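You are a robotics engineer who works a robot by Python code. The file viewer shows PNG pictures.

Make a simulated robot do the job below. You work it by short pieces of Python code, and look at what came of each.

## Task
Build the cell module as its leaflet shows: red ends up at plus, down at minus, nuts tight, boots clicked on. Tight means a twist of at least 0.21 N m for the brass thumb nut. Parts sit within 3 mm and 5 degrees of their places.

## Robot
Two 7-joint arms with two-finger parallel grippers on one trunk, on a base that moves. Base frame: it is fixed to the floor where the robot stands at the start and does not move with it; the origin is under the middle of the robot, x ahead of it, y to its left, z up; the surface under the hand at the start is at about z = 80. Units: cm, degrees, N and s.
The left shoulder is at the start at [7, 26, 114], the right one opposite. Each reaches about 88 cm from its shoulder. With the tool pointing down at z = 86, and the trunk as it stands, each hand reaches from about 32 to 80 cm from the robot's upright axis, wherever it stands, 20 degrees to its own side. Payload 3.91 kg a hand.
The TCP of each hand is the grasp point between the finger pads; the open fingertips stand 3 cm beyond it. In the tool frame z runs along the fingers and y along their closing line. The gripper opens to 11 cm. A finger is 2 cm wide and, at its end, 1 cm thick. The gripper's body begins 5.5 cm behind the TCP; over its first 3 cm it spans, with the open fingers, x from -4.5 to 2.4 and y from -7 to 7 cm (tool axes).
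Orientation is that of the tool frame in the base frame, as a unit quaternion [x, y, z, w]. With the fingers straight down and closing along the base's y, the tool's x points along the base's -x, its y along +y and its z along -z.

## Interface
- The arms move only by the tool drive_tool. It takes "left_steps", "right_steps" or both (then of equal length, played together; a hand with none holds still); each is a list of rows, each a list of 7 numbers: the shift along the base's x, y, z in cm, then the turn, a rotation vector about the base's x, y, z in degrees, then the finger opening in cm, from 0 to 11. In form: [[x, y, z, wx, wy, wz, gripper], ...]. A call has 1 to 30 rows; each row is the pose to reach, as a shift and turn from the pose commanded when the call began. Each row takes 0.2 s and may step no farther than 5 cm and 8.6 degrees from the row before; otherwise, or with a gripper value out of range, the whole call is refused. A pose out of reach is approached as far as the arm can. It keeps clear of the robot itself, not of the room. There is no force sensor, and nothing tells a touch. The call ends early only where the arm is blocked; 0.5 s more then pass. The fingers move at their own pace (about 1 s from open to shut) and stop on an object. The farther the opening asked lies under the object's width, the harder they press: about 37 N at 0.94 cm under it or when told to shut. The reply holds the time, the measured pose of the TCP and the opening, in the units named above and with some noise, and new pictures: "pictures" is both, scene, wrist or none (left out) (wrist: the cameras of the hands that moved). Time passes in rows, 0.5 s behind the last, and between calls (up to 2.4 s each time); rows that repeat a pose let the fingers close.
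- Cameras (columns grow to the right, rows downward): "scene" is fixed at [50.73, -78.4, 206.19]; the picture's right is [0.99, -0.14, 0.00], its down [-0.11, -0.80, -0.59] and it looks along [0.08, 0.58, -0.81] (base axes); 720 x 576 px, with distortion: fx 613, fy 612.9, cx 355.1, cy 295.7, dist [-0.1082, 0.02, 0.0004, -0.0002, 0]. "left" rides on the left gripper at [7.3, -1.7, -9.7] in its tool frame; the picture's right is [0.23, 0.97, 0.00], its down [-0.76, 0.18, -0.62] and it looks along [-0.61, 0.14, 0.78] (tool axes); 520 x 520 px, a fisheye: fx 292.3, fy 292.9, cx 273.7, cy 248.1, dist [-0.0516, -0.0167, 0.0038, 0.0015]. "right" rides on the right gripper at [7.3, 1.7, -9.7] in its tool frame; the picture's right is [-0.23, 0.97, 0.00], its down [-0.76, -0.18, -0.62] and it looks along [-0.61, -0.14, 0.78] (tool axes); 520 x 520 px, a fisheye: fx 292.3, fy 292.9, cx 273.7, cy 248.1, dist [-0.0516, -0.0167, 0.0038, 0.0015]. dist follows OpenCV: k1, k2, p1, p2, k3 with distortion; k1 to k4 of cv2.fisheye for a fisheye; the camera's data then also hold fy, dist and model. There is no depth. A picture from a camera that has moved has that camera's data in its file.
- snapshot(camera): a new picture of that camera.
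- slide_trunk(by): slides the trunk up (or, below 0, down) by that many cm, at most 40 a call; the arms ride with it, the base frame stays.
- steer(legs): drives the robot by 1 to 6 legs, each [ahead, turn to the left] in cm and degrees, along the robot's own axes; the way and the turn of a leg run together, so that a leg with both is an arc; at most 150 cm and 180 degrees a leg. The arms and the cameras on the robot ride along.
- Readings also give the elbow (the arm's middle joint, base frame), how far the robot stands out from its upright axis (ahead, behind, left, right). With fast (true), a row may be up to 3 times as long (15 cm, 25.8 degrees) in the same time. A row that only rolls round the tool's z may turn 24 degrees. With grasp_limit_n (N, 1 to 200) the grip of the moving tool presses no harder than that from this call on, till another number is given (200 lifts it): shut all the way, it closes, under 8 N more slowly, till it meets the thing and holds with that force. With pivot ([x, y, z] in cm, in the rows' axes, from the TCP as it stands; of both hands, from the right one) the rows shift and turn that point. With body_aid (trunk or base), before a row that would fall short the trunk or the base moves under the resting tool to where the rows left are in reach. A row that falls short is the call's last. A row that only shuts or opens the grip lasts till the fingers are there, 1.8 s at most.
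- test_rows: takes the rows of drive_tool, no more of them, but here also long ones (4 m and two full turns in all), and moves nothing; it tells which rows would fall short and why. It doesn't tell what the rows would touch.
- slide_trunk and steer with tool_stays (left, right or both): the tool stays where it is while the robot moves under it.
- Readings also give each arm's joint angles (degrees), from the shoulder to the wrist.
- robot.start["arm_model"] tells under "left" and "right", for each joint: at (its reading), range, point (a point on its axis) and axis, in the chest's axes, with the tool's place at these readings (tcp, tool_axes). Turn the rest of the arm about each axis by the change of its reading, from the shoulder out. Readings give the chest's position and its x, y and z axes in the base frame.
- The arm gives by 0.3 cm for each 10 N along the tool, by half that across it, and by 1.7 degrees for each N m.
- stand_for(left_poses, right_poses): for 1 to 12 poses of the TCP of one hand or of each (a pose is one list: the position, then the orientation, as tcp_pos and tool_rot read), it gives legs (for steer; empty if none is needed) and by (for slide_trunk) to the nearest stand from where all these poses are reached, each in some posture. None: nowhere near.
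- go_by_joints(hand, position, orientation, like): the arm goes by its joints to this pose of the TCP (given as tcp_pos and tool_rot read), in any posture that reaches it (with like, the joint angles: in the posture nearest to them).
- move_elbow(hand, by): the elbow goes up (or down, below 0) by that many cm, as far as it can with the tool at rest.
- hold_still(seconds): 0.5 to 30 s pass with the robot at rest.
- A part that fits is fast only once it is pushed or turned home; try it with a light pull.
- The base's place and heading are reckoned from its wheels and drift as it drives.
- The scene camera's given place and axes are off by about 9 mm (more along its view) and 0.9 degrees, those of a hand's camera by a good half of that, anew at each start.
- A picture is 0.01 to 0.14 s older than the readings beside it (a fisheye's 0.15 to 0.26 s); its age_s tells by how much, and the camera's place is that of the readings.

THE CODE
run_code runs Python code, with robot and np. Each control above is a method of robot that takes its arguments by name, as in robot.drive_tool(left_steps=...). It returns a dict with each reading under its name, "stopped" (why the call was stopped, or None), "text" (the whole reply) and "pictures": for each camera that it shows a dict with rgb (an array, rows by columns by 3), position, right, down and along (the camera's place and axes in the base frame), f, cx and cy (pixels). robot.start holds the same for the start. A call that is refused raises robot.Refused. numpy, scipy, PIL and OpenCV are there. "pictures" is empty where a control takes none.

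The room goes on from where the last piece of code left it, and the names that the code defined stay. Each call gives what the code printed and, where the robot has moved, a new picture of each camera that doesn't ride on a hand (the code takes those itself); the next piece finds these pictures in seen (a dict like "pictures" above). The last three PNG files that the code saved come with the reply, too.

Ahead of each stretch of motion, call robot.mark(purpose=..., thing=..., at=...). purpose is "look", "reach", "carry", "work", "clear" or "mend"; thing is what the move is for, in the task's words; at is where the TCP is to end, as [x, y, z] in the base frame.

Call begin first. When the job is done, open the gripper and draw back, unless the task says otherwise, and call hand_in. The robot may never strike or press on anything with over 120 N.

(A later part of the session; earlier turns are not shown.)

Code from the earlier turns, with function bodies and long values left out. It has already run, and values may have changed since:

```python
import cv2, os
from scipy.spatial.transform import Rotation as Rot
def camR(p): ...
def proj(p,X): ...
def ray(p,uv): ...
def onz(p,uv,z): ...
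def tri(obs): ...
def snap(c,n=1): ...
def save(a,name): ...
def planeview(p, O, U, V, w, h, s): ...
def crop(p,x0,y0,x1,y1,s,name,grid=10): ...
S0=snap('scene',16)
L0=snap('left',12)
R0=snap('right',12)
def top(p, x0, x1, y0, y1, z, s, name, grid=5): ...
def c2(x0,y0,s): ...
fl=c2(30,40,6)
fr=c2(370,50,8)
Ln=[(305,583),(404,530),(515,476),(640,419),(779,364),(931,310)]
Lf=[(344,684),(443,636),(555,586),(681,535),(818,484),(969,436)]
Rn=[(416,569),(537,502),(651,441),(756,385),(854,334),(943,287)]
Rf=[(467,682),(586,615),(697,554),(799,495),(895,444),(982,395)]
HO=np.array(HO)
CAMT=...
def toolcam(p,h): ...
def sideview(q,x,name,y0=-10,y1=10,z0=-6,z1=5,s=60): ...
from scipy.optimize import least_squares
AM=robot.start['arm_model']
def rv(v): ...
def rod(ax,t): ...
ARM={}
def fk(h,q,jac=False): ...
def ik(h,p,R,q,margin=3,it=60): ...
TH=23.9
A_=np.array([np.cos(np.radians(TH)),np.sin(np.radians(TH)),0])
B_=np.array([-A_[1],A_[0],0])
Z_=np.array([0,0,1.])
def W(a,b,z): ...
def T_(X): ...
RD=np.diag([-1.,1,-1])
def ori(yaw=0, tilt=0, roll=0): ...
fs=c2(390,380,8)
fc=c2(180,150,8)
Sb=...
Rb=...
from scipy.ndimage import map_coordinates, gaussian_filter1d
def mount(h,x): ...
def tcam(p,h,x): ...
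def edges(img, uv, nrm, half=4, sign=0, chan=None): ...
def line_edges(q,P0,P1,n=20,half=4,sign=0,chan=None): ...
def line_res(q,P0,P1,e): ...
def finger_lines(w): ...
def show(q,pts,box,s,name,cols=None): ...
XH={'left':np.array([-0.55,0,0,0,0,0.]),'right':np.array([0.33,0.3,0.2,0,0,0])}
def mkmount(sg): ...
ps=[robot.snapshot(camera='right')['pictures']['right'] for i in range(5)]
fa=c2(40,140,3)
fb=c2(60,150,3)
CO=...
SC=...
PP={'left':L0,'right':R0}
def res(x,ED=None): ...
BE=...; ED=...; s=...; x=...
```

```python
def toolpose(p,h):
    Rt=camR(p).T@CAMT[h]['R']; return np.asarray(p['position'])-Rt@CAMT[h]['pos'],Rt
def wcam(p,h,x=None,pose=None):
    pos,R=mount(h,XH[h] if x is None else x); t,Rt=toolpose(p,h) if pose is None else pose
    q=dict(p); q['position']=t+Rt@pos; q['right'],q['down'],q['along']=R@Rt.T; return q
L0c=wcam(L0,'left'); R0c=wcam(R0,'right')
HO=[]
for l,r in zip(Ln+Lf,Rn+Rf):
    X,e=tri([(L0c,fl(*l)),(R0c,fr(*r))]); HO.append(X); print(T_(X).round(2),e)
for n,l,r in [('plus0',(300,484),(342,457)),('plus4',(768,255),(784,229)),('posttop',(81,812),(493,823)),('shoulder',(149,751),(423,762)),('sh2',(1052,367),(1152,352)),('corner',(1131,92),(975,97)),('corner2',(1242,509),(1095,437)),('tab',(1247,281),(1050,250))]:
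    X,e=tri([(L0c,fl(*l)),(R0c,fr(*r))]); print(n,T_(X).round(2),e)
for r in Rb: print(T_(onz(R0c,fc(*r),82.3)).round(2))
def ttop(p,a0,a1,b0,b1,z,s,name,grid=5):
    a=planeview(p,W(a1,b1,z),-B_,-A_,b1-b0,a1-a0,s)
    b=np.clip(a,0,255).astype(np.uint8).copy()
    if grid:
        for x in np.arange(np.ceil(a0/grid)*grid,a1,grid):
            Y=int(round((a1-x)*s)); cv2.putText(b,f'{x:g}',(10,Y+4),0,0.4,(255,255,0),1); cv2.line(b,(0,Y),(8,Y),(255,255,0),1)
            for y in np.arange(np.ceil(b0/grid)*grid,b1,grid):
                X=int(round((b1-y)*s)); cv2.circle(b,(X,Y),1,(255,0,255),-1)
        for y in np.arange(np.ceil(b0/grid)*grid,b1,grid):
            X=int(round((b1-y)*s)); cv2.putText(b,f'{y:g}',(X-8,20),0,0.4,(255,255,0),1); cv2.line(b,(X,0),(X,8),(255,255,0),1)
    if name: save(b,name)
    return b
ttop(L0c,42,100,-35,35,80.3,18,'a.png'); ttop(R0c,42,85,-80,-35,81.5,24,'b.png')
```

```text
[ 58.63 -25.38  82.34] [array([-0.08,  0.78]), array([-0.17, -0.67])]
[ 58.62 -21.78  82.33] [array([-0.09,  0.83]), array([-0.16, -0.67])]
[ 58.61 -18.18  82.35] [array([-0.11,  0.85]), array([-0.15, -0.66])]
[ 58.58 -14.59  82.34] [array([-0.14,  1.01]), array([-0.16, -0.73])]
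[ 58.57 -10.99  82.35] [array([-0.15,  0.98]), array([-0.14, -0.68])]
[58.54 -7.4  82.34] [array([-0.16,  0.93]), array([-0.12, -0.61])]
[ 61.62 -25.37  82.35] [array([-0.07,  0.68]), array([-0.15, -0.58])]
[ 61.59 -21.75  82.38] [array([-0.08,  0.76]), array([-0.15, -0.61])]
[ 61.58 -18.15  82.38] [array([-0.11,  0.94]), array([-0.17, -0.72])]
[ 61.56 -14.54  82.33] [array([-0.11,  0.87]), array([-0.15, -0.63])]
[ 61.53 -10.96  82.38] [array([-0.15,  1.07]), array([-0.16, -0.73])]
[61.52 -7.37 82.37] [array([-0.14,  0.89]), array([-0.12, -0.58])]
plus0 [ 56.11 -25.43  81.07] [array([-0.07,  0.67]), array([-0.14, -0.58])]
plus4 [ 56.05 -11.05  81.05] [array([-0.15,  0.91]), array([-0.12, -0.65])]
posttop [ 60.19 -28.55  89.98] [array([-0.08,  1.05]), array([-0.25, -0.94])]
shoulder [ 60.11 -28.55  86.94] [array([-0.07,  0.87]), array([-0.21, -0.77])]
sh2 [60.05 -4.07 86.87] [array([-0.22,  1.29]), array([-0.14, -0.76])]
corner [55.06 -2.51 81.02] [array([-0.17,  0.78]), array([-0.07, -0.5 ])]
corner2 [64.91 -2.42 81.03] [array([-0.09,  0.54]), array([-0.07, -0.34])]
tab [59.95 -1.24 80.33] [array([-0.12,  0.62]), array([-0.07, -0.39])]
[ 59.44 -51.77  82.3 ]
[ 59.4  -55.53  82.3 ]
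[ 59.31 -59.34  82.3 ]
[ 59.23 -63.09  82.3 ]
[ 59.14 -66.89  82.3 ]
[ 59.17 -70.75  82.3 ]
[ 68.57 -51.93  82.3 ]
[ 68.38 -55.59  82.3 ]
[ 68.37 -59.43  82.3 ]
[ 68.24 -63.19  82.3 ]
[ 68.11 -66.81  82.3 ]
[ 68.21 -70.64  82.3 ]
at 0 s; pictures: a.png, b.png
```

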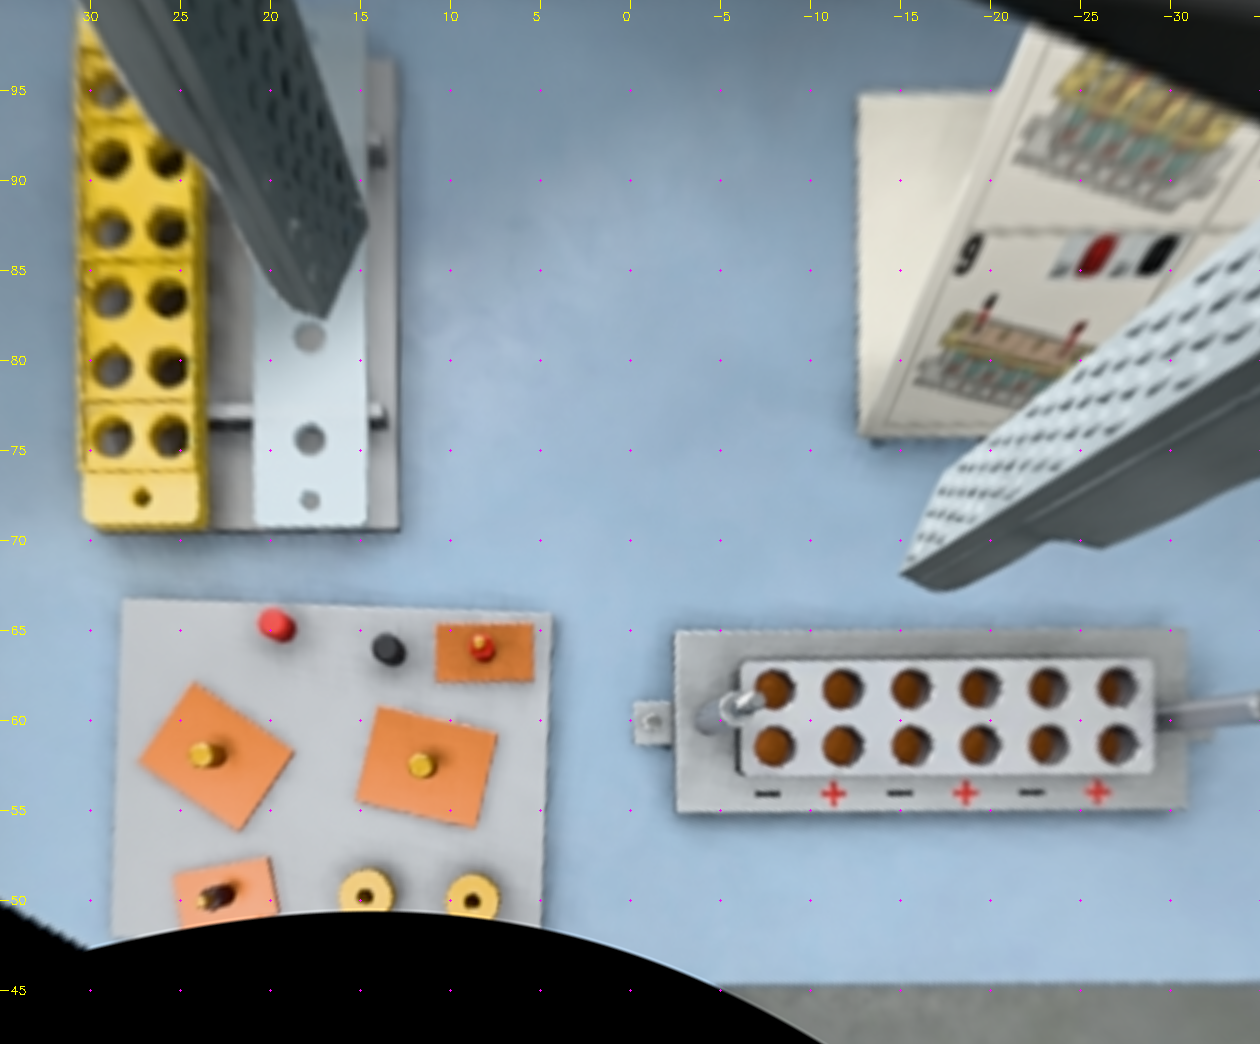

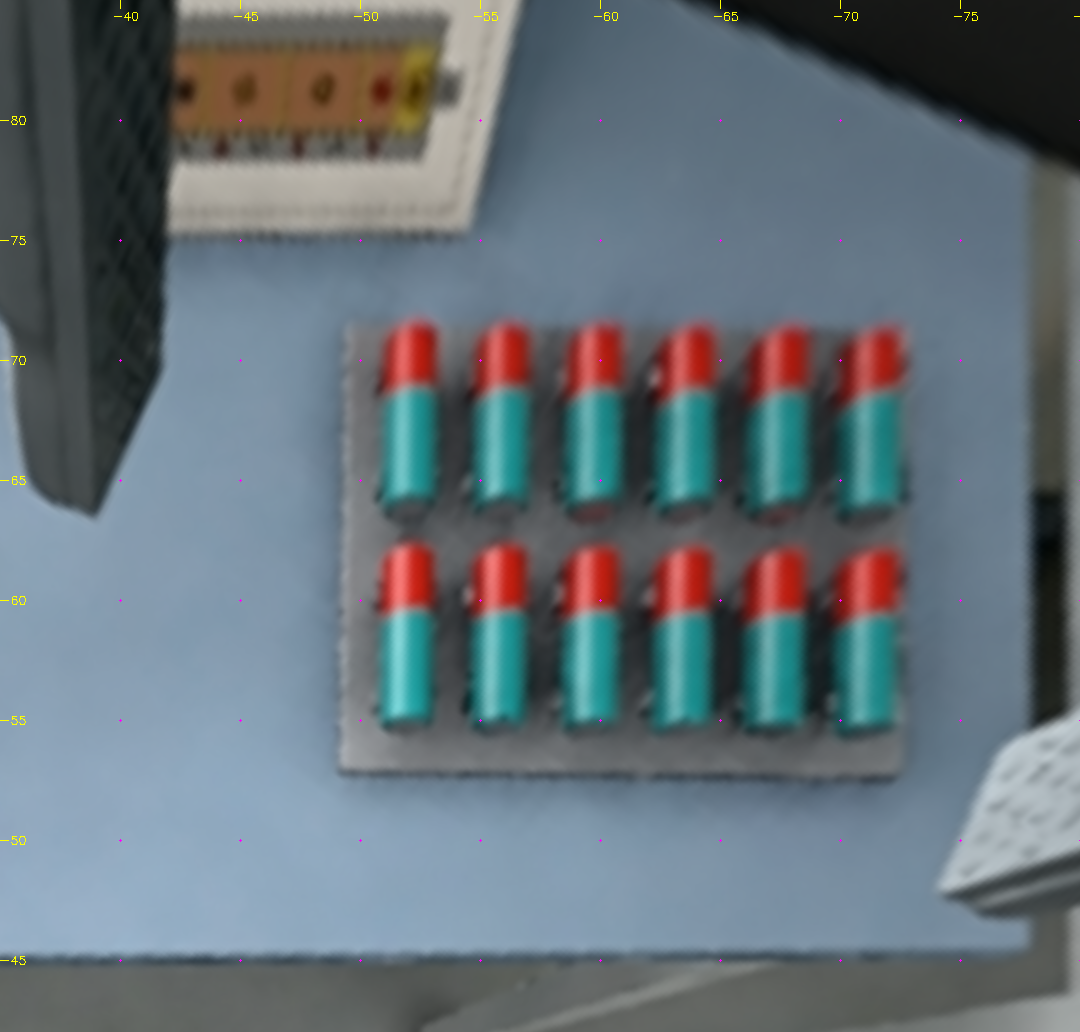

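```python
import time
def tcp_from(G,R,zg=2.6): return G-R[:,2]*zg
def tochest(p,R,st):
    a0,b0,hd,zc=st; Rb_=rv([0,0,TH+hd]); return Rb_.T@(p-W(a0,b0,zc)),Rb_.T@R
rng=np.random.default_rng(0)
def best_ik(h,p,R,seeds,n=4):
    best=None
    for mg in (20,12,6,1):
        for q in seeds:
            q,e=ik(h,p,R,q,mg,50)
            if e<0.05: return mg,q
    return -e,q
poses={'RDg0':('right',W(65,-52,81.4),ori(0,45,180)),'RDg5':('right',W(65,-71,81.4),ori(0,45,180)),
'RDp0':('right',W(58.6,-7.4,87),ori(0,45,0)),'RDp4':('right',W(58.6,-21.8,95),ori(0,45,0)),
'RUg0':('right',W(60.7,-52,81.4),ori(0,-28,0)),'RUg3':('right',W(60.7,-63,81.4),ori(0,-40,0)),'RUg5':('right',W(60.7,-71,81.4),ori(0,-40,0)),
'RUp1':('right',W(58.6,-11,87),ori(0,62,0)),'RUp5':('right',W(61.6,-25.4,87),ori(0,50,0)),
'Yg':('left',W(83,25.5,82),ori(0,0,0)),'Yp':('left',W(60,-16.4,88),ori(-90,0,0)),'nut':('left',W(60,-28.6,89),ori(0,0,0)),'nutg':('left',W(50,9,81),ori(0,0,0))}
seeds=[ARM['right']['q0'],np.array([60,40,-30,80,0,0,0.]),np.array([100,60,-90,80,-40,30,60.]),np.array([40,20,0,90,0,40,-60.]),np.array([100,60,-90,80,-40,30,-90.])]
t=time.time()
for st in [(14,-17,0,114),(14,-17,0,130),(14,-25,0,114),(14,-25,0,130),(16,-25,0,122)]:
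    print(st)
    for n,(h,G,R) in poses.items():
        mg,q=best_ik(h,*tochest(tcp_from(G,R),R,st),seeds); print('  ',n,round(mg,1),q.round(0))
print(time.time()-t)
```

```text
(14, -17, 0, 114)
   RDg0 12 [  94.   63. -126.  131.  -28.  -56.  -50.]
   RDg5 20 [  99.   88. -127.  112.  -18.  -23.  -81.]
   RDp0 -3.3 [ 106.  -22. -111.  111.  -83.  -28. -136.]
   RDp4 1 [ 125.  -16. -115.  140.  -83.  -23. -114.]
   RUg0 6 [ 105.   29. -138.   85.  -70.   39.  137.]
   RUg3 -8.6 [  77.   38. -146.   29.   83.  114. -114.]
   RUg5 -8.7 [  72.   42. -146.   15.   82.  114. -128.]
   RUp1 -6.9 [ 108.  -22. -120.  119.  -83.  -40. -127.]
   RUp5 1 [   9.  -22.   -6.  136.  -78. -111.   68.]
   Yg 12 [  67.   17.   17.   27.  -60. -101.   37.]
   Yp 20 [ 115.   -3. -120.  103.  -55.   18.  105.]
   nut 1 [ 115.  -20. -118.   82.  -57.   28. -165.]
   nutg -1.0 [ 117.   24. -146.  139.  -44.  -13. -171.]
(14, -17, 0, 130)
   RDg0 20 [  64.   55. -126.  110.   18.  -52.  -84.]
   RDg5 20 [  66.   71. -127.   93.   15.  -20.  -84.]
   RDp0 12 [  36.   -6.  -76.   94.  -54. -102.  129.]
   RDp4 6 [  33.   16.  -70.  127.  -17. -109.   87.]
   RUg0 12 [  83.   24. -135.   64.  -65.   33.  130.]
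   RUg3 -5.1 [  56.   28. -146.    3.   83.  114. -122.]
   RUg5 -7.1 [  56.   35. -146.    3.   83.  114. -129.]
   RUp1 6 [  46.   -3.  -99.   96.  -52. -109.  150.]
   RUp5 20 [ 44.  22. -85. 116. -48. -95. 134.]
   Yg -12.8 [  63.   26. -146.    3.   33.   72. -171.]
   Yp 20 [  89.   -3. -117.   91.  -63.   -1.   94.]
   nut 1 [ 78. -19. -98.  62. -81.  -8. 171.]
   nutg 6 [ 64.  41. -99. 118. -75. -30. 164.]
(14, -25, 0, 114)
   RDg0 6 [  99.   37. -132.  133.  -54.  -63.   -4.]
   RDg5 20 [  96.   80. -127.  122.  -18.  -37.  -73.]
   RDp0 -5.8 [  96.  -22. -102.   98.  -83.  -35. -153.]
   RDp4 -0.2 [ 124.  -22. -109.  125.  -83.  -17. -122.]
   RUg0 12 [ 104.   22. -134.   88.  -67.   39.  148.]
   RUg3 -7.9 [  80.   32. -146.   38.   83.  114. -103.]
   RUg5 -8.6 [  77.   38. -146.   29.   83.  114. -114.]
   RUp1 -8.2 [  98.  -22. -111.  106.  -83.  -46. -144.]
   RUp5 -1.2 [ 111.  -22. -125.  124.  -83.  -34. -119.]
   Yg 20 [ 70.  17.   4.  22.  35. -94. -53.]
   Yp 20 [ 119.    6. -127.  113.  -49.   15.  102.]
   nut 6 [ 115.   -8. -116.   96.  -58.   21. -165.]
   nutg 1 [ 108.   53. -127.  137.  -67.   -8.  168.]
(14, -25, 0, 130)
   RDg0 20 [  57.   47. -115.  112.   16.  -63.  -87.]
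   RDg5 20 [  66.   66. -127.  102.   16.  -34.  -85.]
   RDp0 6 [ 42. -17. -85.  78. -40. -97. 125.]
   RDp4 1 [  24.   -4.  -54.  115.  -54. -114.  102.]
   RUg0 12 [  84.   17. -135.   68.  -61.   33.  141.]
   RUg3 -16.2 [  93.   24. -146.   91.  -47.   20. -171.]
   RUg5 -5.1 [  56.   28. -146.    3.   83.  114. -122.]
   RUp1 6 [  46.  -17.  -99.   79.  -60. -105.  158.]
   RUp5 12 [  36.    6.  -72.  104.  -72. -102.  143.]
   Yg -13.5 [  62.   32. -146.    3.   36.   69. -171.]
   Yp 20 [  95.    6. -127.  102.  -53.   -2.   94.]
   nut 6 [ 100.  -15. -133.   88.  -45.   10. -166.]
   nutg 20 [  74.   52. -116.  117.  -59.  -25.  151.]
(16, -25, 0, 122)
   RDg0 12 [  82.   45. -135.  127.   -5.  -71.  -55.]
   RDg5 20 [  77.   76. -127.  116.    5.  -38.  -85.]
   RDp0 6 [  45.  -16.  -89.   93.   -0. -109.   90.]
   RDp4 -2.5 [ 111.  -22. -116.  124.  -83.  -27. -122.]
   RUg0 12 [  95.   22. -134.   86.  -62.   32.  150.]
   RUg3 1 [  90.   21. -146.   61.  -75.   50.  119.]
   RUg5 -6.5 [  64.   33. -146.   14.   83.  114. -120.]
   RUp1 1 [  51.  -13. -101.   98.  -21. -114.  120.]
   RUp5 6 [  49.   12.  -91.  121.   -5. -109.   96.]
   Yg 20 [ 64.  16.  11.  22.  37. -86. -56.]
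   Yp 20 [ 107.    6. -127.  113.  -51.    3.  103.]
   nut 6 [ 105.  -10. -119.   98.  -57.   11. -164.]
   nutg 6 [  82.   56. -110.  132.  -72.  -21.  163.]
26.40850329399109
at 0 s; pictures: none, as the robot has not moved
```

```python
def bfk(h,Q):
    m=ARM[h]; N=len(Q); R=np.tile(np.eye(3),(N,1,1)); t=np.zeros((N,3)); pts=np.zeros((N,7,3)); axs=np.zeros((N,7,3))
    for i in range(7):
        pts[:,i]=R@m['pt'][i]+t; axs[:,i]=R@m['ax'][i]
        x,y,z=m['ax'][i]; K=np.array([[0,-z,y],[z,0,-x],[-y,x,0]]); th=np.radians(Q[:,i]-m['q0'][i])
        Ri=np.eye(3)+np.sin(th)[:,None,None]*K+(1-np.cos(th))[:,None,None]*(K@K); ti=m['pt'][i]-Ri@m['pt'][i]
        t=(R@ti[...,None])[...,0]+t; R=R@Ri
    p=R@m['tcp']+t
    J=np.concatenate([np.cross(axs,p[:,None]-pts),axs*20],-1).transpose(0,2,1)
    return p,R@m['R'],pts,J
def margin(h,Q,j7=True):
    r=ARM[h]['rng']; m=np.minimum(Q-r[:,0],r[:,1]-Q); return m if j7 else m[...,:6]
def bik(h,Pt,Rt,Q,it=60,free7=False,gain=1.0):
    r=ARM[h]['rng'].copy(); 
    if free7: r[6]=[-1e4,1e4]
    Q=Q.copy()
    for i in range(it):
        p,R,pts,J=bfk(h,Q)
        e=np.concatenate([Pt-p,20*Rot.from_matrix(Rt@R.transpose(0,2,1)).as_rotvec()],1); n=np.linalg.norm(e,axis=1)
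        e*=np.minimum(1,8/(n+1e-9))[:,None]
        Jp=J.transpose(0,2,1)@np.linalg.inv(J@J.transpose(0,2,1)+0.3*np.eye(6))
        dq=np.degrees((Jp@e[...,None])[...,0])
        if i<it-4:
            g=np.exp(np.clip((r[:,0]-Q+10)/8,-50,3))-np.exp(np.clip((Q-r[:,1]+10)/8,-50,3))
            g=g-(Jp@(J@g[...,None]))[...,0]; g*=gain*3; g*=np.minimum(1,6/(np.abs(g).max(1)+1e-9))[:,None]; dq+=g
        Q+=np.clip(dq,-25,25)
        Q=np.clip(Q,r[:,0]-15,r[:,1]+15)
    m=np.minimum(Q-r[:,0],r[:,1]-Q).min(1)
    return Q,np.where(n<0.1,m,-20-n)
SE=np.array([[137,13,-131,70,-70,51,133],[60,40,-30,80,0,-60,0],[90,60,-120,110,-20,-30,-60],[45,10,-80,100,-40,-90,100.]])
def score(h,plist,stands):
    Pt=[];Rt=[];Q=[]
    for st in stands:
        for G,R in plist:
            p,Rr=tochest(tcp_from(G,R),R,st)
            for s in SE: Pt.append(p);Rt.append(Rr);Q.append(s)
    Q,m=bik(h,np.array(Pt),np.array(Rt),np.array(Q,float),45,True)
    return Q.reshape(len(stands),len(plist),len(SE),7),m.reshape(len(stands),len(plist),len(SE))
import itertools
names=[n for n in poses if n[0]=='R']; pl=[poses[n][1:] for n in names]
stands=list(itertools.product([10,16],[-15,-25,-35,-45],[-30,-15,0,15,30,45],[114,124,134]))
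t=time.time(); Q,m=score('right',pl,stands); print(time.time()-t)
mm=m.max(2); print(names)
for i in np.argsort(-mm.min(1))[:25]: print(stands[i],mm[i].round(0))
```

```text
4.488001585006714
['RDg0', 'RDg5', 'RDp0', 'RDp4', 'RUg0', 'RUg3', 'RUg5', 'RUp1', 'RUp5']
(10, -45, 45, 134) [23. 19. 18.  3. 26. 25. 25.  9.  6.]
(10, -45, 30, 134) [29. 31.  2.  3. 25. 20. 19.  5. 14.]
(10, -35, 30, 134) [24. 36. 17.  2. 24. 19. 17.  9. 11.]
(10, -45, 30, 124) [17. 14.  7. -0. 24. 16. 12.  8.  1.]
(16, -15, 15, 134) [34. 43.  9.  2. 22.  6.  0. -1. 13.]
(16, -35, 15, 134) [19. 33.  4. -1. 23. 17. 15.  4. 11.]
(10, -25, 30, 134) [32. 35. 10. -1. 24. 16.  6.  2. 12.]
(10, -15, 30, 134) [35. 27.  9.  4. 24.  0. 13. -1. 16.]
(16, -45, 45, 134) [14. 15. 11.  0. 27. 26. 26.  3. -1.]
(10, -35, 15, 114) [ 8. 11.  2.  1. 17.  6.  1. -1. -1.]
(16, -25, 15, 134) [30. 42. 12. -2. 23. 14. 10.  4. 11.]
(10, -45, 30, 114) [ 3. -0.  3.  2. 20. 11.  4. -2.  1.]
(10, -35, 45, 134) [26. 19.  8. -2. 26. 25. 24. -0.  5.]
(10, -35, 30, 124) [12. 21.  3.  3. 20. 11.  8. -3. -1.]
(10, -35, 15, 124) [21. 24.  6. -3. 20.  9.  6.  8.  7.]
(10, -45, 45, 124) [ 9. 12.  3.  7. 24. 16. 12. -4. -0.]
(16, -45, 30, 134) [20. 26.  1. -4. 26. 23. 23.  3.  6.]
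(10, -25, 45, 134) [19. 21.  4. -5. 26. 24. 22. -6.  7.]
(10, -35, 15, 134) [38. 40.  5.  7. 21.  4. -6.  6. 19.]
(16, -35, 30, 134) [23. 28. 10. -6. 25. 23. 21.  2.  3.]
(16, -25, 0, 114) [ 7. 19. -3. -4. 16.  2. -5. -6. -5.]
(16, -45, 30, 124) [10.  7.  4. -7. 25. 20. 15.  1. -6.]
(16, -35, 45, 134) [13. 19.  2. -2. 27. 26. 26. -7. -4.]
(10, -35, 45, 114) [-7.  9.  8. -1. -1. -5. 17. -5. -3.]
(10, -35, 45, 124) [ 7. 23.  4.  3. 19. 11.  8. -8. -8.]
at 0 s; pictures: none, as the robot has not moved
```

```python
poses={'RDg0':(W(65,-52,81.4),ori(0,47,180)),'RDg5':(W(65,-71,81.4),ori(0,47,180)),
'RDp0':(W(58.6,-7.4,87),ori(0,43,0)),'RDp4':(W(58.6,-21.8,95),ori(0,43,0)),
'RUg0':(W(60.7,-52,81.4),ori(0,-32,0)),'RUg3':(W(60.7,-63,81.4),ori(0,-43,0)),'RUg5':(W(60.7,-71,81.4),ori(0,-43,0)),
'RUp1':(W(58.6,-11,87),ori(0,58,0)),'RUp1h':(W(55,-11,90),ori(0,58,0)),'RUp5':(W(55,-25.4,90),ori(0,58,0)),'RUp1f':(W(61.6,-11,87),ori(0,47,0))}
names=list(poses); pl=[poses[n] for n in names]; print(names)
SE=np.array([[137,13,-131,70,-70,51,133],[60,40,-30,80,0,-60,0],[90,60,-120,110,-20,-30,-60],[45,10,-80,100,-40,-90,100.]])
for h,bs,hs in (('right',[-25,-35,-45,-55,-65],[0,15,30,45,60]),('left',[-40,-50,-60,-70,-80],[-45,-30,-15,0,15])):
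    stands=list(itertools.product([-2,4,10,16],bs,hs,[114,124,134,141]))
    t=time.time(); Q,m=score(h,pl,stands); print(h,time.time()-t)
    mm=m.max(2)
    for i in np.argsort(-mm.min(1))[:14]: print(stands[i],mm[i].round(0))
    i=np.argmax(mm.min(1))
    for k,n in enumerate(names): print(n,Q[i,k,m[i,k].argmax()].round(0))
```

```text
['RDg0', 'RDg5', 'RDp0', 'RDp4', 'RUg0', 'RUg3', 'RUg5', 'RUp1', 'RUp1h', 'RUp5', 'RUp1f']
right 13.068663597106934
(4, -45, 45, 141) [32. 36. 21. 12. 24. 12.  9. 23. 19.  7. 28.]
(4, -55, 60, 141) [35. 22. 22. 10. 26. 22. 22. 25. 21.  6. 31.]
(-2, -55, 60, 134) [37. 28. 32.  8. 24. 17. 17. 27. 21.  4. 32.]
(4, -35, 45, 141) [37. 28. 29. 11. 24.  8. 14. 18.  9.  3. 27.]
(-2, -45, 60, 134) [37. 26. 23.  5. 25. 16. 15. 15.  7.  1. 24.]
(4, -45, 60, 141) [27. 23. 26.  7. 26. 22. 20. 19.  9.  1. 25.]
(10, -35, 30, 141) [30. 45. 18.  8. 24.  9.  1. 19. 12.  3. 24.]
(-2, -55, 45, 124) [26. 23.  9. 10. 19.  5.  4. 19. 17.  0. 19.]
(10, -35, 15, 141) [44. 55. -0. 16. 13. 10.  8.  3.  5. 12.  6.]
(10, -45, 45, 141) [21. 27. 19.  5. 26. 23. 22. 20. 13. -0. 26.]
(4, -55, 45, 114) [ 7.  1. 12. 10. 18.  8.  1.  6. -1.  1. 10.]
(10, -55, 60, 141) [24. 16. 21.  4. 27. 25. 25. 22. 17. -1. 29.]
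(10, -45, 30, 134) [26. 32.  3.  3. 24. 18. 17.  7.  7. -1. 11.]
(16, -25, 15, 141) [40. 53. 18.  8. 22. -2.  8. 15.  7.  0. 23.]
RDg0 [  11.   50.  -80.   94.   52.  -65. -101.]
RDg5 [-30.  57. -39.  92.  41. -40. -97.]
RDp0 [ 47.  -2. -74.  44. -15. -78. 121.]
RDp4 [  33.   22.  -59.   97.  -18. -103.  113.]
RUg0 [  61.   46. -123.   58.  -48.   36.  152.]
RUg3 [  52.   42. -135.   33.  -52.   65.  133.]
RUg5 [  46.   46. -138.   27.  -46.   71.  130.]
RUp1 [ 48.  -0. -93.  49. -12. -86. 133.]
RUp1h [ 43.  -4. -99.  50.  54. -92.  75.]
RUp5 [  42.   22.  -94.   92.  -13. -108.  138.]
RUp1f [ 47.   5. -78.  52. -16. -80. 125.]
left 10.994360208511353
(16, -80, -15, 134) [31. 25. 18. 13. 21. 17. 16. 31. 27. 29. 25.]
(16, -80, -15, 124) [13. 17. 21. 14. 17. 17. 19. 22. 21. 23. 20.]
(10, -80, -30, 134) [33. 26. 18. 12. 23. 18. 19. 22. 20. 21. 22.]
(16, -80, -30, 141) [31. 25. 23. 20. 25. 22. 22. 20. 16. 12. 26.]
(10, -70, -30, 134) [23. 25. 19. 10. 24. 18. 15. 21. 22. 14. 23.]
(4, -80, -30, 141) [53. 47. 13. 20. 15. 10. 13. 24. 25. 18. 22.]
(10, -80, -30, 141) [41. 22. 22. 20. 24. 13. 10. 26. 20. 15. 31.]
(16, -70, -30, 141) [22. 25. 25.  9. 25. 22. 20. 14. 14. 10. 25.]
(10, -80, -15, 124) [20. 25. 23. 29. 15.  9.  8. 23. 22. 24. 27.]
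(4, -80, -30, 124) [22. 24. 21. 12. 12.  8.  9. 22. 19. 23. 19.]
(16, -80, -30, 134) [28. 19. 16.  8. 25. 23. 23. 18. 17. 19. 20.]
(16, -70, -15, 134) [20. 23. 23.  9. 22. 16.  7. 28. 29. 23. 25.]
(10, -80, -15, 114) [ 7. 12. 33. 23. 10.  8. 10. 21. 27. 16. 33.]
(16, -80, 0, 114) [ 7. 11. 43. 22. 14.  9. 10. 34. 31. 12. 42.]
RDg0 [  -2.   54.  -62.  113.   45.  -51. -130.]
RDg5 [  52.   27. -108.  107.  -57.  -90.   -6.]
RDp0 [-27.  43.  68.  57. -66. -11.  21.]
RDp4 [  91.  122. -134.  111.   -6.  -10. -281.]
RUg0 [  74.   41. -126.   78.  -62.   23.  142.]
RUg3 [  73.   21. -130.   61.  -66.   43.  143.]
RUg5 [  72.   11. -131.   55.  -65.   47.  149.]
RUp1 [-35.  35.  59.  68. -48.   9.  26.]
RUp1h [-38.  31.  69.  74. -57.   6.  26.]
RUp5 [-37.  13.  64. 106. -52.  -9.  34.]
RUp1f [  25.   86. -122.   69.   51.   -2. -245.]
at 0 s; pictures: none, as the robot has not moved
```

```python
def rvec(R): return np.degrees(Rot.from_matrix(R).as_rotvec())
p_now=np.array([57.68,-23.92,116.95]); R_now=RD.copy()
def emu(seq,st,h='right'):
    rows=[]
    for G,R in seq:
        p,Rr=tochest(tcp_from(G,R),R,st); p=p+np.array([0,0,114.0])
        rows.append(list(p-p_now)+list(rvec(Rr@R_now.T))+[3.0])
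    return robot.test_rows(**{h+'_steps':rows})
def rd_cycle(bc,ah,bh):
    return [(W(63,bc,88),ori(0,47,180)),(W(65,bc,81.4),ori(0,47,180)),(W(64,bc,88),ori(0,47,180)),(W(59,(bc+bh)/2,96),ori(0,45,90)),(W(ah-1,bh-2,95),ori(0,43,0)),(W(ah,bh,87),ori(0,43,0)),(W(ah-3,bh,94),ori(0,43,0)),(W(57,(bc+bh)/2,96),ori(0,45,90))]
def ru_cycle(bc,ah,bh,al):
    return [(W(61,bc,88),ori(0,-al,0)),(W(60.7,bc,81.4),ori(0,-al,0)),(W(60.7,bc,88),ori(0,-al,0)),(W(58,(bc+bh)/2,96),ori(0,10,0)),(W(ah-1,bh-2,96),ori(0,90-al,0)),(W(ah,bh,87),ori(0,90-al,0)),(W(ah-3,bh,94),ori(0,90-al,0)),(W(57,(bc+bh)/2,96),ori(0,10,0))]
st=(4,-48,52,139)
pre=[(W(58,-40,110),ori(20,20,0)),(W(58,-45,100),ori(0,40,90))]
r=emu(pre+rd_cycle(-52,61.6,-7.4),st); print(r)
```

```text
{'stopped': None, 'text': 'right hand would fall short: row 1, 2, 3, 10 (row 1: joint 5, 7 at its end (1 is at the shoulder); short by 22.7 cm and 23.0 degrees; another posture of the arm reaches the last pose; with body_aid the robot looks for a place from which the rows are in reach)', 'right hand would fall short': 'row 1, 2, 3, 10 (row 1: joint 5, 7 at its end (1 is at the shoulder); short by 22.7 cm and 23.0 degrees; another posture of the arm reaches the last pose; with body_aid the robot looks for a place from which the rows are in reach)', 'pictures': {}}
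at 0 s; pictures: scene
```

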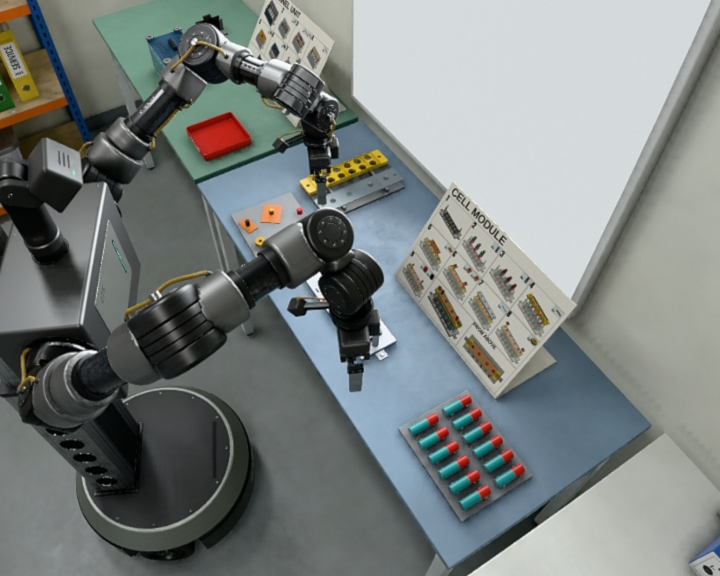

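```python
def rd_cycle(bc,ah,bh,ac=65):
    return [(W(ac-2,bc,88),ori(0,47,180)),(W(ac,bc,81.4),ori(0,47,180)),(W(ac-1,bc,88),ori(0,47,180)),(W(59,(bc+bh)/2,96),ori(0,45,-90)),(W(ah-1,bh-2,95),ori(0,43,0)),(W(ah,bh,87),ori(0,43,0)),(W(ah-3,bh,94),ori(0,43,0)),(W(57,(bc+bh)/2,96),ori(0,45,-90))]
pre=[(W(58,-35,110),ori(20,20,-40)),(W(58,-45,100),ori(0,40,-110))]
for st in [(4,-48,52,139),(4,-48,52,130),(8,-40,35,138),(6,-52,55,136)]:
    print(st)
    for nm,seq in [('rd',pre+rd_cycle(-52,61.6,-7.4)),('rd',pre+rd_cycle(-71,58.6,-21.8)),('ru',pre+rd_cycle(-71,58.6,-21.8)[:-1]+[(W(57,-40,96),ori(0,10,0))]+ru_cycle(-71,61.6,-11,43)),('ru',pre+rd_cycle(-71,58.6,-21.8)[:-1]+[(W(57,-40,96),ori(0,10,0))]+ru_cycle(-52,58.6,-25.4,32))]:
        try: print('  ',nm,emu(seq,st)['text'])
        except robot.Refused as e: print('  ',nm,e)
```

```text
(4, -48, 52, 139)
   rd right hand would fall short: row 2, 3, 4, 5, 6, 7, 8, 9, 10 (row 2: joint 3, 4, 5, 7 at its end (1 is at the shoulder); short by 4.7 cm and 18.0 degrees; another posture of the arm reaches the last pose; with body_aid the robot looks for a place from which the rows are in reach)
   rd right hand would fall short: row 2, 3, 4, 5, 6, 7, 8, 9, 10 (row 2: joint 3, 4, 5, 7 at its end (1 is at the shoulder); short by 4.7 cm and 18.0 degrees; another posture of the arm reaches the last pose; with body_aid the robot looks for a place from which the rows are in reach)
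   ru right hand would fall short: row 2, 3, 4, 5, 6, 7, 8, 9, 10, 11, 14, 15, 16, 17, 18 (row 2: joint 3, 4, 5, 7 at its end (1 is at the shoulder); short by 4.7 cm and 18.0 degrees; another posture of the arm reaches the last pose; with body_aid the robot looks for a place from which the rows are in reach)
   ru right hand would fall short: row 2, 3, 4, 5, 6, 7, 8, 9, 10, 11, 14, 15, 16, 17, 18 (row 2: joint 3, 4, 5, 7 at its end (1 is at the shoulder); short by 4.7 cm and 18.0 degrees; another posture of the arm reaches the last pose; with body_aid the robot looks for a place from which the rows are in reach)
(4, -48, 52, 130)
   rd right hand would fall short: row 2, 3, 4, 5, 6, 7, 8, 9, 10 (row 2: joint 3, 4 at its end (1 is at the shoulder); short by 10.6 cm and 42.0 degrees; the last pose is in reach with the trunk moved by 10.0 cm; with body_aid the robot looks for a place from which the rows are in reach)
   rd right hand would fall short: row 2, 3, 4, 5, 6, 7, 8, 9, 10 (row 2: joint 3, 4 at its end (1 is at the shoulder); short by 10.6 cm and 42.0 degrees; the last pose is in reach with the trunk moved by 5.0 cm; with body_aid the robot looks for a place from which the rows are in reach)
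   ru right hand would fall short: row 2, 3, 4, 5, 6, 7, 8, 9, 10, 11, 14, 15, 16, 17, 18 (row 2: joint 3, 4 at its end (1 is at the shoulder); short by 10.6 cm and 42.0 degrees; another posture of the arm reaches the last pose; with body_aid the robot looks for a place from which the rows are in reach)
   ru right hand would fall short: row 2, 3, 4, 5, 6, 7, 8, 9, 10, 11, 14, 15, 16, 17, 18 (row 2: joint 3, 4 at its end (1 is at the shoulder); short by 10.6 cm and 42.0 degrees; another posture of the arm reaches the last pose; with body_aid the robot looks for a place from which the rows are in reach)
(8, -40, 35, 138)
   rd right hand would fall short: row 2, 3, 4, 5, 6, 7, 8, 9, 10 (row 2: joint 3, 4, 7 at its end (1 is at the shoulder); short by 5.4 cm and 21.0 degrees; the last pose is in reach with the trunk moved by 5.0 cm; with body_aid the robot looks for a place from which the rows are in reach)
   rd right hand would fall short: row 2, 3, 4, 5, 6, 7, 8, 9, 10 (row 2: joint 3, 4, 7 at its end (1 is at the shoulder); short by 5.4 cm and 21.0 degrees; another posture of the arm reaches the last pose; with body_aid the robot looks for a place from which the rows are in reach)
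   ru right hand would fall short: row 2, 3, 4, 5, 6, 7, 8, 9, 10, 11, 14, 15, 16, 17, 18 (row 2: joint 3, 4, 7 at its end (1 is at the shoulder); short by 5.4 cm and 21.0 degrees; another posture of the arm reaches the last pose; with body_aid the robot looks for a place from which the rows are in reach)
   ru right hand would fall short: row 2, 3, 4, 5, 6, 7, 8, 9, 10, 11, 14, 15, 16, 17, 18 (row 2: joint 3, 4, 7 at its end (1 is at the shoulder); short by 5.4 cm and 21.0 degrees; another posture of the arm reaches the last pose; with body_aid the robot looks for a place from which the rows are in reach)
(6, -52, 55, 136)
   rd right hand would fall short: row 1, 2, 3, 4, 5, 6, 7, 8, 9, 10 (row 1: joint 5, 7 at its end (1 is at the shoulder); short by 5.5 cm and 4.0 degrees; the last pose is in reach with the trunk moved by 5.0 cm; with body_aid the robot looks for a place from which the rows are in reach)
   rd right hand would fall short: row 1, 2, 3, 4, 5, 6, 7, 8, 9, 10 (row 1: joint 5, 7 at its end (1 is at the shoulder); short by 5.5 cm and 4.0 degrees; the last pose is in reach with the trunk moved by 5.0 cm; with body_aid the robot looks for a place from which the rows are in reach)
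   ru right hand would fall short: row 1, 2, 3, 4, 5, 6, 7, 8, 9, 10, 11, 14, 15, 16, 17, 18 (row 1: joint 5, 7 at its end (1 is at the shoulder); short by 5.5 cm and 4.0 degrees; another posture of the arm reaches the last pose; with body_aid the robot looks for a place from which the rows are in reach)
   ru right hand would fall short: row 1, 2, 3, 4, 5, 6, 7, 8, 9, 10, 11, 14, 15, 16, 17, 18 (row 1: joint 5, 7 at its end (1 is at the shoulder); short by 5.5 cm and 4.0 degrees; another posture of the arm reaches the last pose; with body_aid the robot looks for a place from which the rows are in reach)
at 0 s; pictures: scene
```

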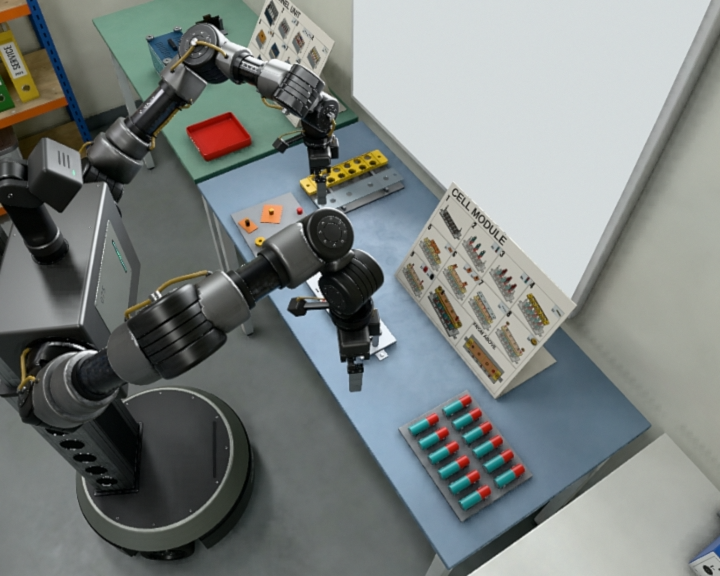

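```python
def short(t): return t.split('; with body_aid')[0].replace('right hand would fall short: ','').replace('left hand would fall short: ','').replace('(1 is at the shoulder)','')[:170]
def tests(st,pre):
    print(st)
    for nm,seq in [('rd',pre+rd_cycle(-52,61.6,-7.4)),('rd',pre+rd_cycle(-71,58.6,-21.8)),('ru',pre+rd_cycle(-71,58.6,-21.8)[:-1]+[(W(57,-40,96),ori(0,10,0))]+ru_cycle(-71,61.6,-11,43)),('ru',pre+rd_cycle(-71,58.6,-21.8)[:-1]+[(W(57,-40,96),ori(0,10,0))]+ru_cycle(-52,58.6,-25.4,32))]:
        try: print('  ',nm,short(emu(seq,st)['text']))
        except robot.Refused as e: print('  ',nm,e)
pre=[(W(62,-25,105),ori(20,10,-60)),(W(64,-40,95),ori(0,35,-130))]
for st in [(4,-48,52,139),(0,-48,52,134),(8,-40,35,138),(0,-55,58,136)]: tests(st,pre)
```

```text
(4, -48, 52, 139)
   rd row 3, 4, 6, 7, 8 (row 3: joint 3, 5 at its end ; short by 7.1 cm and 26.0 degrees; another posture of the arm reaches the last pose
   rd row 3, 4, 5, 6 (row 3: joint 3, 5 at its end ; short by 20.5 cm and 34.0 degrees; another posture of the arm reaches the last pose
   ru row 3, 4, 5, 6, 10, 11, 12, 13, 14, 18 (row 3: joint 3, 5 at its end ; short by 20.5 cm and 34.0 degrees; another posture of the arm reaches the last pose
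   ru row 3, 4, 5, 6, 10, 11, 12, 13, 14, 15, 17, 18 (row 3: joint 3, 5 at its end ; short by 20.5 cm and 34.0 degrees; another posture of the arm reaches the last pose
(0, -48, 52, 134)
   rd row 3, 5, 6, 7, 8, 9, 10 (row 3: joint 3, 5 at its end ; short by 4.0 cm and 14.0 degrees; another posture of the arm reaches the last pose
   rd row 3, 4, 6, 7, 8, 9, 10 (row 3: joint 3 at its end ; short by 13.1 cm and 21.0 degrees; another posture of the arm reaches the last pose
   ru row 3, 4, 6, 7, 8, 9, 10, 11, 12, 13, 14, 15, 16, 17, 18 (row 3: joint 3 at its end ; short by 13.1 cm and 21.0 degrees; another posture of the arm reaches the last pose
   ru row 3, 4, 6, 7, 8, 9, 10, 11, 12, 13, 14, 15, 16, 17, 18 (row 3: joint 3 at its end ; short by 13.1 cm and 21.0 degrees; another posture of the arm reaches the last pose
(8, -40, 35, 138)
   rd row 3, 4, 6, 7, 8, 9, 10 (row 3: joint 3, 5 at its end ; short by 9.1 cm and 34.0 degrees; the last pose is in reach with the trunk moved by 5.0 cm
   rd row 3, 4, 5, 6 (row 3: joint 3, 5 at its end ; short by 24.0 cm and 40.0 degrees; another posture of the arm reaches the last pose
   ru row 3, 4, 5, 6, 10, 11, 12, 13, 14, 18 (row 3: joint 3, 5 at its end ; short by 24.0 cm and 40.0 degrees; another posture of the arm reaches the last pose
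   ru row 3, 4, 5, 6, 10, 11, 12, 13, 14, 15, 17, 18 (row 3: joint 3, 5 at its end ; short by 24.0 cm and 40.0 degrees; another posture of the arm reaches the last pose
(0, -55, 58, 136)
   rd row 3, 6, 7, 10 (row 3: joint 3, 5 at its end ; short by 2.5 cm and 9.0 degrees; another posture of the arm reaches the last pose
   rd row 3, 4, 5, 6 (row 3: joint 3, 5 at its end ; short by 7.4 cm and 12.0 degrees; another posture of the arm reaches the last pose
   ru row 3, 4, 5, 6, 10, 11, 12, 13, 14, 15, 18 (row 3: joint 3, 5 at its end ; short by 7.4 cm and 12.0 degrees; another posture of the arm reaches the last pose
   ru row 3, 4, 5, 6, 10, 11, 12, 13, 14, 15, 18 (row 3: joint 3, 5 at its end ; short by 7.4 cm and 12.0 degrees; another posture of the arm reaches the last pose
at 0 s; pictures: scene
```

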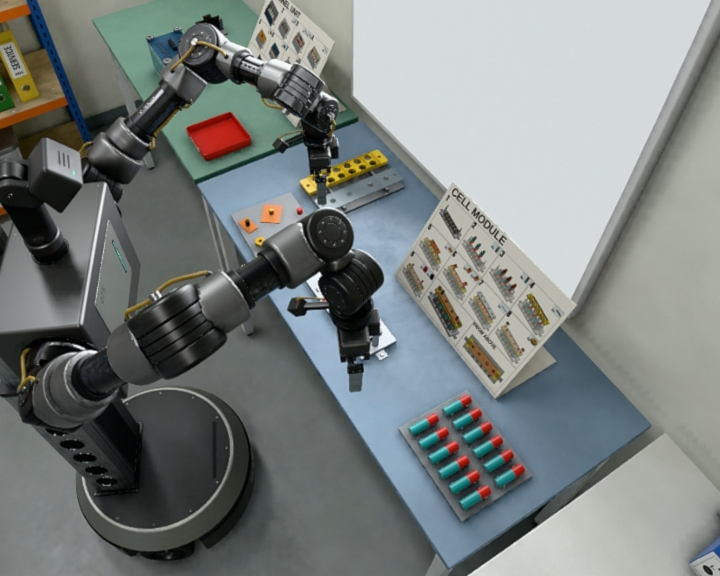

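```python
np.set_printoptions(suppress=True,linewidth=200)
def manifold(h,p,R,N=400):
    r=ARM[h]['rng']; Q=rng.uniform(r[:,0],r[:,1],(N,7))
    Q,m=bik(h,np.tile(p,(N,1)),np.tile(R,(N,1,1)),Q,50,True,gain=0.0)
    Q=Q[m>0]; Q[:,6]=(Q[:,6]+180)%360-180
    return Q
def swivel(h,Q):
    p,R,pts,J=bfk(h,Q); S=pts[:,1]; E=pts[:,3]; Wr=pts[:,5]
    n=Wr-S; n/=np.linalg.norm(n,axis=1)[:,None]; o=np.array([0,-1. if h=='right' else 1.,0])
    u=o-n*(n@o)[:,None]; u/=np.linalg.norm(u,axis=1)[:,None]; v=np.cross(n,u)*(-1 if h=='right' else 1)
    e=E-S; return np.degrees(np.arctan2((e*v).sum(1),(e*u).sum(1)))
print(swivel('right',ARM['right']['q0'][None]))
def showman(h,G,R,st,n=8):
    Q=manifold(h,*tochest(tcp_from(G,R),R,st))
    if len(Q)==0: print('   none'); return
    sw=swivel(h,Q); o=np.argsort(sw); Q=Q[o]; sw=sw[o]; last=-999
    for q,s in zip(Q,sw):
        if s-last>20: print('   %5.0f'%s,q.round(0),margin(h,q,False).min().round(0)); last=s
st=(4,-48,52,139)
for G,R in [rd_cycle(-52,61.6,-7.4)[i] for i in (0,1,3,4,5)]+[rd_cycle(-71,58.6,-21.8)[i] for i in (0,4)]+[ru_cycle(-71,61.6,-11,43)[i] for i in (1,3)]:
    print(T_(G)); showman('right',G,R,st)
```

```text
[59.88550497]
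[ 63. -52.  88.]
    -138 [-10. -23.  41. 118.  18. -46. 164.] 0.0
    -117 [-19.  -9.  21. 117.  34. -48. 173.] 14.0
     -93 [ -23.    9.   -0.  117.   53.  -51. -177.] 27.0
     -73 [ -22.   24.  -18.  116.   69.  -56. -169.] 15.0
      -6 [ 15.  56. -60. 114. -84. -94.  17.] 0.0
      15 [  49.   62. -117.  118.  -19.  -89.  -15.] 26.0
     142 [ 55. -23. 142. 117. -46. -50. 131.] 0.0
[ 65.  -52.   81.4]
    -145 [ -4. -22.  51. 103.   7. -35. 167.] 1.0
    -124 [-14. -11.  30. 103.  21. -37. 179.] 12.0
    -103 [ -20.    3.   11.  102.   34.  -41. -167.] 26.0
     -82 [ -22.   17.   -7.  101.   45.  -46. -154.] 39.0
     -58 [ -18.   32.  -28.  100.   56.  -54. -139.] 28.0
     -34 [  -7.   46.  -55.   99.   63.  -63. -122.] 21.0
     -14 [  10.   53.  -84.   99.   64.  -71. -104.] 20.0
       6 [  32.   56. -114.  100.   52.  -78.  -76.] 32.0
      26 [  53.   52. -131.  103.  -13.  -81.   -9.] 16.0
      47 [  59.   40. -141.  100.  -58.  -76.   45.] 6.0
     137 [ 52. -17. 144. 101. -41. -44. 118.] 3.0
[ 59.  -29.7  96. ]
     -53 [  12.   17.  -18.  112.  -63. -115.   38.] 0.0
     -32 [  20.   32.  -45.  114.  -24. -111.   26.] 4.0
     -12 [  37.   40.  -79.  115.   17. -111.   12.] 4.0
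       9 [  58.   36. -115.  113.   56. -114.   -1.] 1.0
      76 [  88.    4. -146.  110.  -84.  -35.  172.] 0.0
[60.6 -9.4 95. ]
    -114 [ 37. -22.  -9.  54.  80. -37. -11.] 1.0
     -59 [ 43.  -3. -61.  52.  84. -83.  19.] 0.0
     -38 [ 46.   5. -73.  61.  65. -95.  44.] 19.0
     -14 [ 53.   5. -53.  55. -78. -91. 167.] 6.0
      36 [  71.    2.  -98.   52.  -84.  -51. -161.] 0.0
      58 [  78.   -2. -121.   55.  -78.  -32. -151.] 6.0
      80 [  85.   -9. -145.   61.  -67.  -13. -138.] 2.0
[61.6 -7.4 87. ]
    -155 [ 47. -22.   5.  21.  61. -20.  12.] 1.0
    -134 [ 44. -20. -11.  22.  61. -34.  22.] 3.0
    -111 [ 42. -16. -26.  26.  59. -46.  30.] 7.0
     -90 [ 41. -12. -38.  30.  55. -57.  39.] 11.0
     -69 [ 40.  -7. -49.  36.  48. -66.  50.] 16.0
     -49 [ 41.  -2. -59.  43.  35. -75.  67.] 21.0
     -29 [ 45.   4. -64.  49.   5. -81.  98.] 27.0
      -8 [ 51.   4. -69.  45. -30. -77. 132.] 27.0
      12 [ 56.   1. -78.  37. -46. -69. 152.] 24.0
      32 [ 60.  -2. -89.  32. -54. -59. 164.] 21.0
      54 [  63.   -6. -101.   27.  -58.  -48.  174.] 17.0
      75 [  64.   -9. -113.   23.  -60.  -37. -179.] 14.0
      97 [  65.  -12. -128.   21.  -61.  -25. -170.] 11.0
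[ 63. -71.  88.]
    -178 [   2.  -14.  102.  113.  -58.  -48. -169.] 9.0
    -157 [ -14.  -13.   80.  114.  -41.  -44. -160.] 10.0
    -130 [ -33.   -4.   54.  115.  -19.  -40. -148.] 19.0
    -108 [ -44.    7.   36.  115.   -1.  -39. -139.] 22.0
     -87 [ -53.   22.   19.  115.   16.  -40. -130.] 13.0
     -65 [ -57.   39.    2.  114.   35.  -42. -120.] 9.0
     -44 [ -55.   54.  -17.  114.   51.  -46. -111.] 11.0
     -24 [ 140.  113.  133.  112.   67.  -51. -103.] 14.0
      -3 [   1.   72. -104.  111.   83.  -57.  -96.] 1.0
      87 [ 54.  22. 146. 114.  51. -93.  15.] 1.0
     150 [ 23.  -5. 133. 111. -83. -57. 180.] 1.0
     172 [   9.  -12.  112.  112.  -65.  -50. -173.] 11.0
[ 57.6 -23.8  95. ]
     -50 [  20.   13.  -25.  102.  -62. -115.  131.] 0.0
     -30 [  28.   27.  -53.  105.  -15. -110.  111.] 5.0
      -7 [  48.   31.  -94.  104.   45. -112.   85.] 3.0
      73 [  87.    2. -142.   99.  -80.  -30. -109.] 4.0
[ 60.7 -71.   81.4]
     -73 [  13.   41.   76.   13.  -74. -113.   55.] 2.0
     -42 [  23.   52. -145.   10.   74.   78. -124.] 2.0
      38 [  49.   60. -132.   48.  -41.   59.  137.] 15.0
      59 [  39.   53. -115.   28.  -69.   59.  110.] 15.0
     123 [  35.   44. -127.   11.  -75.   76.  102.] 9.0
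[ 58. -41.  96.]
      14 [  69.   57.  -94.  123.  -83.  -31. -151.] 1.0
      39 [  96.   48. -138.  124.  -56.  -27. -148.] 9.0
     114 [ 100.   -9.  146.  125.   30.  -26. -136.] 1.0
     135 [  88.  -22.  123.  124.   54.  -27. -133.] 1.0
at 0 s; pictures: none, as the robot has not moved
```

```python
from scipy.spatial.transform import Slerp
def densify(seq,step=3.0,ang=10):
    out=[seq[0]]
    for (G0,Ra),(G1,Rb2) in zip(seq[:-1],seq[1:]):
        w=rvec(Rb2@Ra.T); n=int(max(np.linalg.norm(G1-G0)/step,np.linalg.norm(w)/ang))+1
        for k in range(1,n+1): out.append((G0+(G1-G0)*k/n,rv(w*k/n)@Ra))
    return out
def simpath(h,seq,stands,seeds,gain=0.3):
    D=densify(seq); ST=np.array([s for s in stands for _ in seeds],float); Q=np.array([s for _ in stands for s in seeds],float)
    Rb_=Rot.from_euler('z',(TH+ST[:,2])[:,None],degrees=True).as_matrix().transpose(0,2,1); O=ST[:,0:1]*A_+ST[:,1:2]*B_+ST[:,3:4]*Z_
    M=[];QQ=[]
    for k,(G,R) in enumerate(D):
        Pt=(Rb_@(tcp_from(G,R)-O)[...,None])[...,0]; Q,m=bik(h,Pt,Rb_@R,Q,40 if k==0 else 7,True,gain); M.append(m); QQ.append(Q)
    return np.array(M).reshape(len(D),len(stands),len(seeds)),np.array(QQ).reshape(len(D),len(stands),len(seeds),7)
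def ru2(bc,ah,bh,al):
    return [(W(60.7,bc,81.4),ori(0,-al,0)),(W(60.7,bc,86),ori(0,-al,0)),(W(58,-45,94),ori(0,0,0)),(W(56,-28,97),ori(0,20,0)),(W(ah-1,bh-1,94),ori(0,90-al,0)),(W(ah,bh,87),ori(0,90-al,0))]
def rd2(bc,ah,bh,al,yaw=0):
    return [(W(65,bc,81.4),ori(0,al,180)),(W(64,bc,86),ori(0,al,180)),(W(60,-38,96),ori(yaw/2,45,-90)),(W(ah-1,bh-2,95),ori(yaw,90-al,0)),(W(ah,bh,87),ori(yaw,90-al,0))]
stands=list(itertools.product([-10,-4,2,8,14],[-25,-35,-45,-55,-65],[-15,0,15,30,45,60],[114,124,134,141]))
sd=[[100,30,-135,80,-60,30,130],[40,30,-80,90,20,-70,-90]]
t=time.time(); RES={}
for nm,seq in [('ruA',ru2(-71,61.6,-11,43)),('ruB',ru2(-63,61.6,-25.4,43)),('ruC',ru2(-52,58.6,-25.4,32)),('rdA',rd2(-52,61.6,-7.4,47)),('rdB',rd2(-71,58.6,-21.8,47))]:
    M,QQ=simpath('right',seq,stands,sd); RES[nm]=M.min(0)
print(time.time()-t)
for grp in (['ruA','ruB','ruC'],['rdA','rdB'],list(RES)):
    v=np.array([RES[n].max(1) for n in grp]); print(grp)
    for i in np.argsort(-v.min(0))[:12]: print(stands[i],v[:,i].round(0),[RES[n][i].argmax() for n in grp])
```

```text
20.350253105163574
['ruA', 'ruB', 'ruC']
(-4, -55, 60, 124) [-2.  2. -4.] [np.int64(1), np.int64(0), np.int64(0)]
(14, -65, 60, 114) [-4.  4. -0.] [np.int64(0), np.int64(0), np.int64(0)]
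(2, -55, 60, 124) [-1.  0. -4.] [np.int64(0), np.int64(0), np.int64(1)]
(2, -45, 30, 124) [-5.  1. -2.] [np.int64(0), np.int64(0), np.int64(1)]
(8, -55, 60, 124) [ 1.  0. -5.] [np.int64(0), np.int64(0), np.int64(0)]
(-4, -55, 60, 134) [ 6.  3. -5.] [np.int64(0), np.int64(1), np.int64(0)]
(2, -45, 45, 124) [-1.  1. -5.] [np.int64(0), np.int64(0), np.int64(1)]
(8, -55, 45, 124) [-5.  3. -2.] [np.int64(1), np.int64(0), np.int64(0)]
(2, -55, 60, 134) [ 5. -1. -5.] [np.int64(0), np.int64(1), np.int64(0)]
(8, -45, 45, 124) [-0.  1. -5.] [np.int64(0), np.int64(0), np.int64(1)]
(8, -55, 60, 134) [ 4. -1. -5.] [np.int64(0), np.int64(0), np.int64(1)]
(2, -55, 60, 141) [ 3.  2. -6.] [np.int64(1), np.int64(1), np.int64(1)]
['rdA', 'rdB']
(-10, -25, 45, 141) [30. 30.] [np.int64(1), np.int64(1)]
(-10, -35, 45, 141) [30. 28.] [np.int64(1), np.int64(1)]
(-4, -25, 30, 141) [28. 28.] [np.int64(1), np.int64(1)]
(-10, -25, 30, 141) [25. 35.] [np.int64(1), np.int64(1)]
(-4, -25, 45, 141) [22. 22.] [np.int64(1), np.int64(1)]
(-4, -35, 45, 141) [21. 20.] [np.int64(1), np.int64(1)]
(-4, -25, 15, 134) [16. 16.] [np.int64(1), np.int64(1)]
(-4, -45, 60, 141) [17. 15.] [np.int64(1), np.int64(1)]
(-10, -25, 15, 134) [13. 30.] [np.int64(0), np.int64(1)]
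(-10, -35, 30, 134) [13. 13.] [np.int64(1), np.int64(1)]
(2, -25, 15, 141) [12. 15.] [np.int64(0), np.int64(0)]
(-4, -25, 15, 141) [11. 29.] [np.int64(0), np.int64(1)]
['ruA', 'ruB', 'ruC', 'rdA', 'rdB']
(2, -45, 30, 124) [-5.  1. -2. -4. -6.] [np.int64(0), np.int64(0), np.int64(1), np.int64(1), np.int64(0)]
(8, -55, 60, 141) [ 4. -1. -6. -2.  1.] [np.int64(0), np.int64(1), np.int64(1), np.int64(1), np.int64(0)]
(8, -45, 45, 134) [ 5. -1. -8. -5. -8.] [np.int64(1), np.int64(1), np.int64(0), np.int64(1), np.int64(0)]
(14, -55, 60, 141) [ 2. -2. -7. -8. -7.] [np.int64(0), np.int64(1), np.int64(0), np.int64(1), np.int64(1)]
(-4, -45, 60, 134) [ 3. -3. -9.  9.  2.] [np.int64(0), np.int64(1), np.int64(1), np.int64(1), np.int64(1)]
(2, -45, 30, 114) [-9. -3.  1. -9. -8.] [np.int64(0), np.int64(0), np.int64(1), np.int64(0), np.int64(0)]
(8, -55, 60, 134) [ 4. -1. -5. -9. -9.] [np.int64(0), np.int64(0), np.int64(1), np.int64(1), np.int64(1)]
(8, -45, 60, 134) [ -2.  -5. -11.  -8. -10.] [np.int64(0), np.int64(1), np.int64(0), np.int64(1), np.int64(0)]
(14, -45, 45, 141) [  0.  -3. -11.  -3.  -3.] [np.int64(0), np.int64(1), np.int64(1), np.int64(1), np.int64(1)]
(14, -45, 60, 141) [  2.  -5. -11.  -6.  -7.] [np.int64(1), np.int64(0), np.int64(1), np.int64(1), np.int64(1)]
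(8, -35, 15, 114) [-11.  -3.  -9. -11.  -6.] [np.int64(0), np.int64(0), np.int64(0), np.int64(0), np.int64(0)]
(8, -45, 45, 141) [  6.  -2.  -9.   2. -12.] [np.int64(1), np.int64(1), np.int64(1), np.int64(0), np.int64(1)]
at 0 s; pictures: none, as the robot has not moved
```

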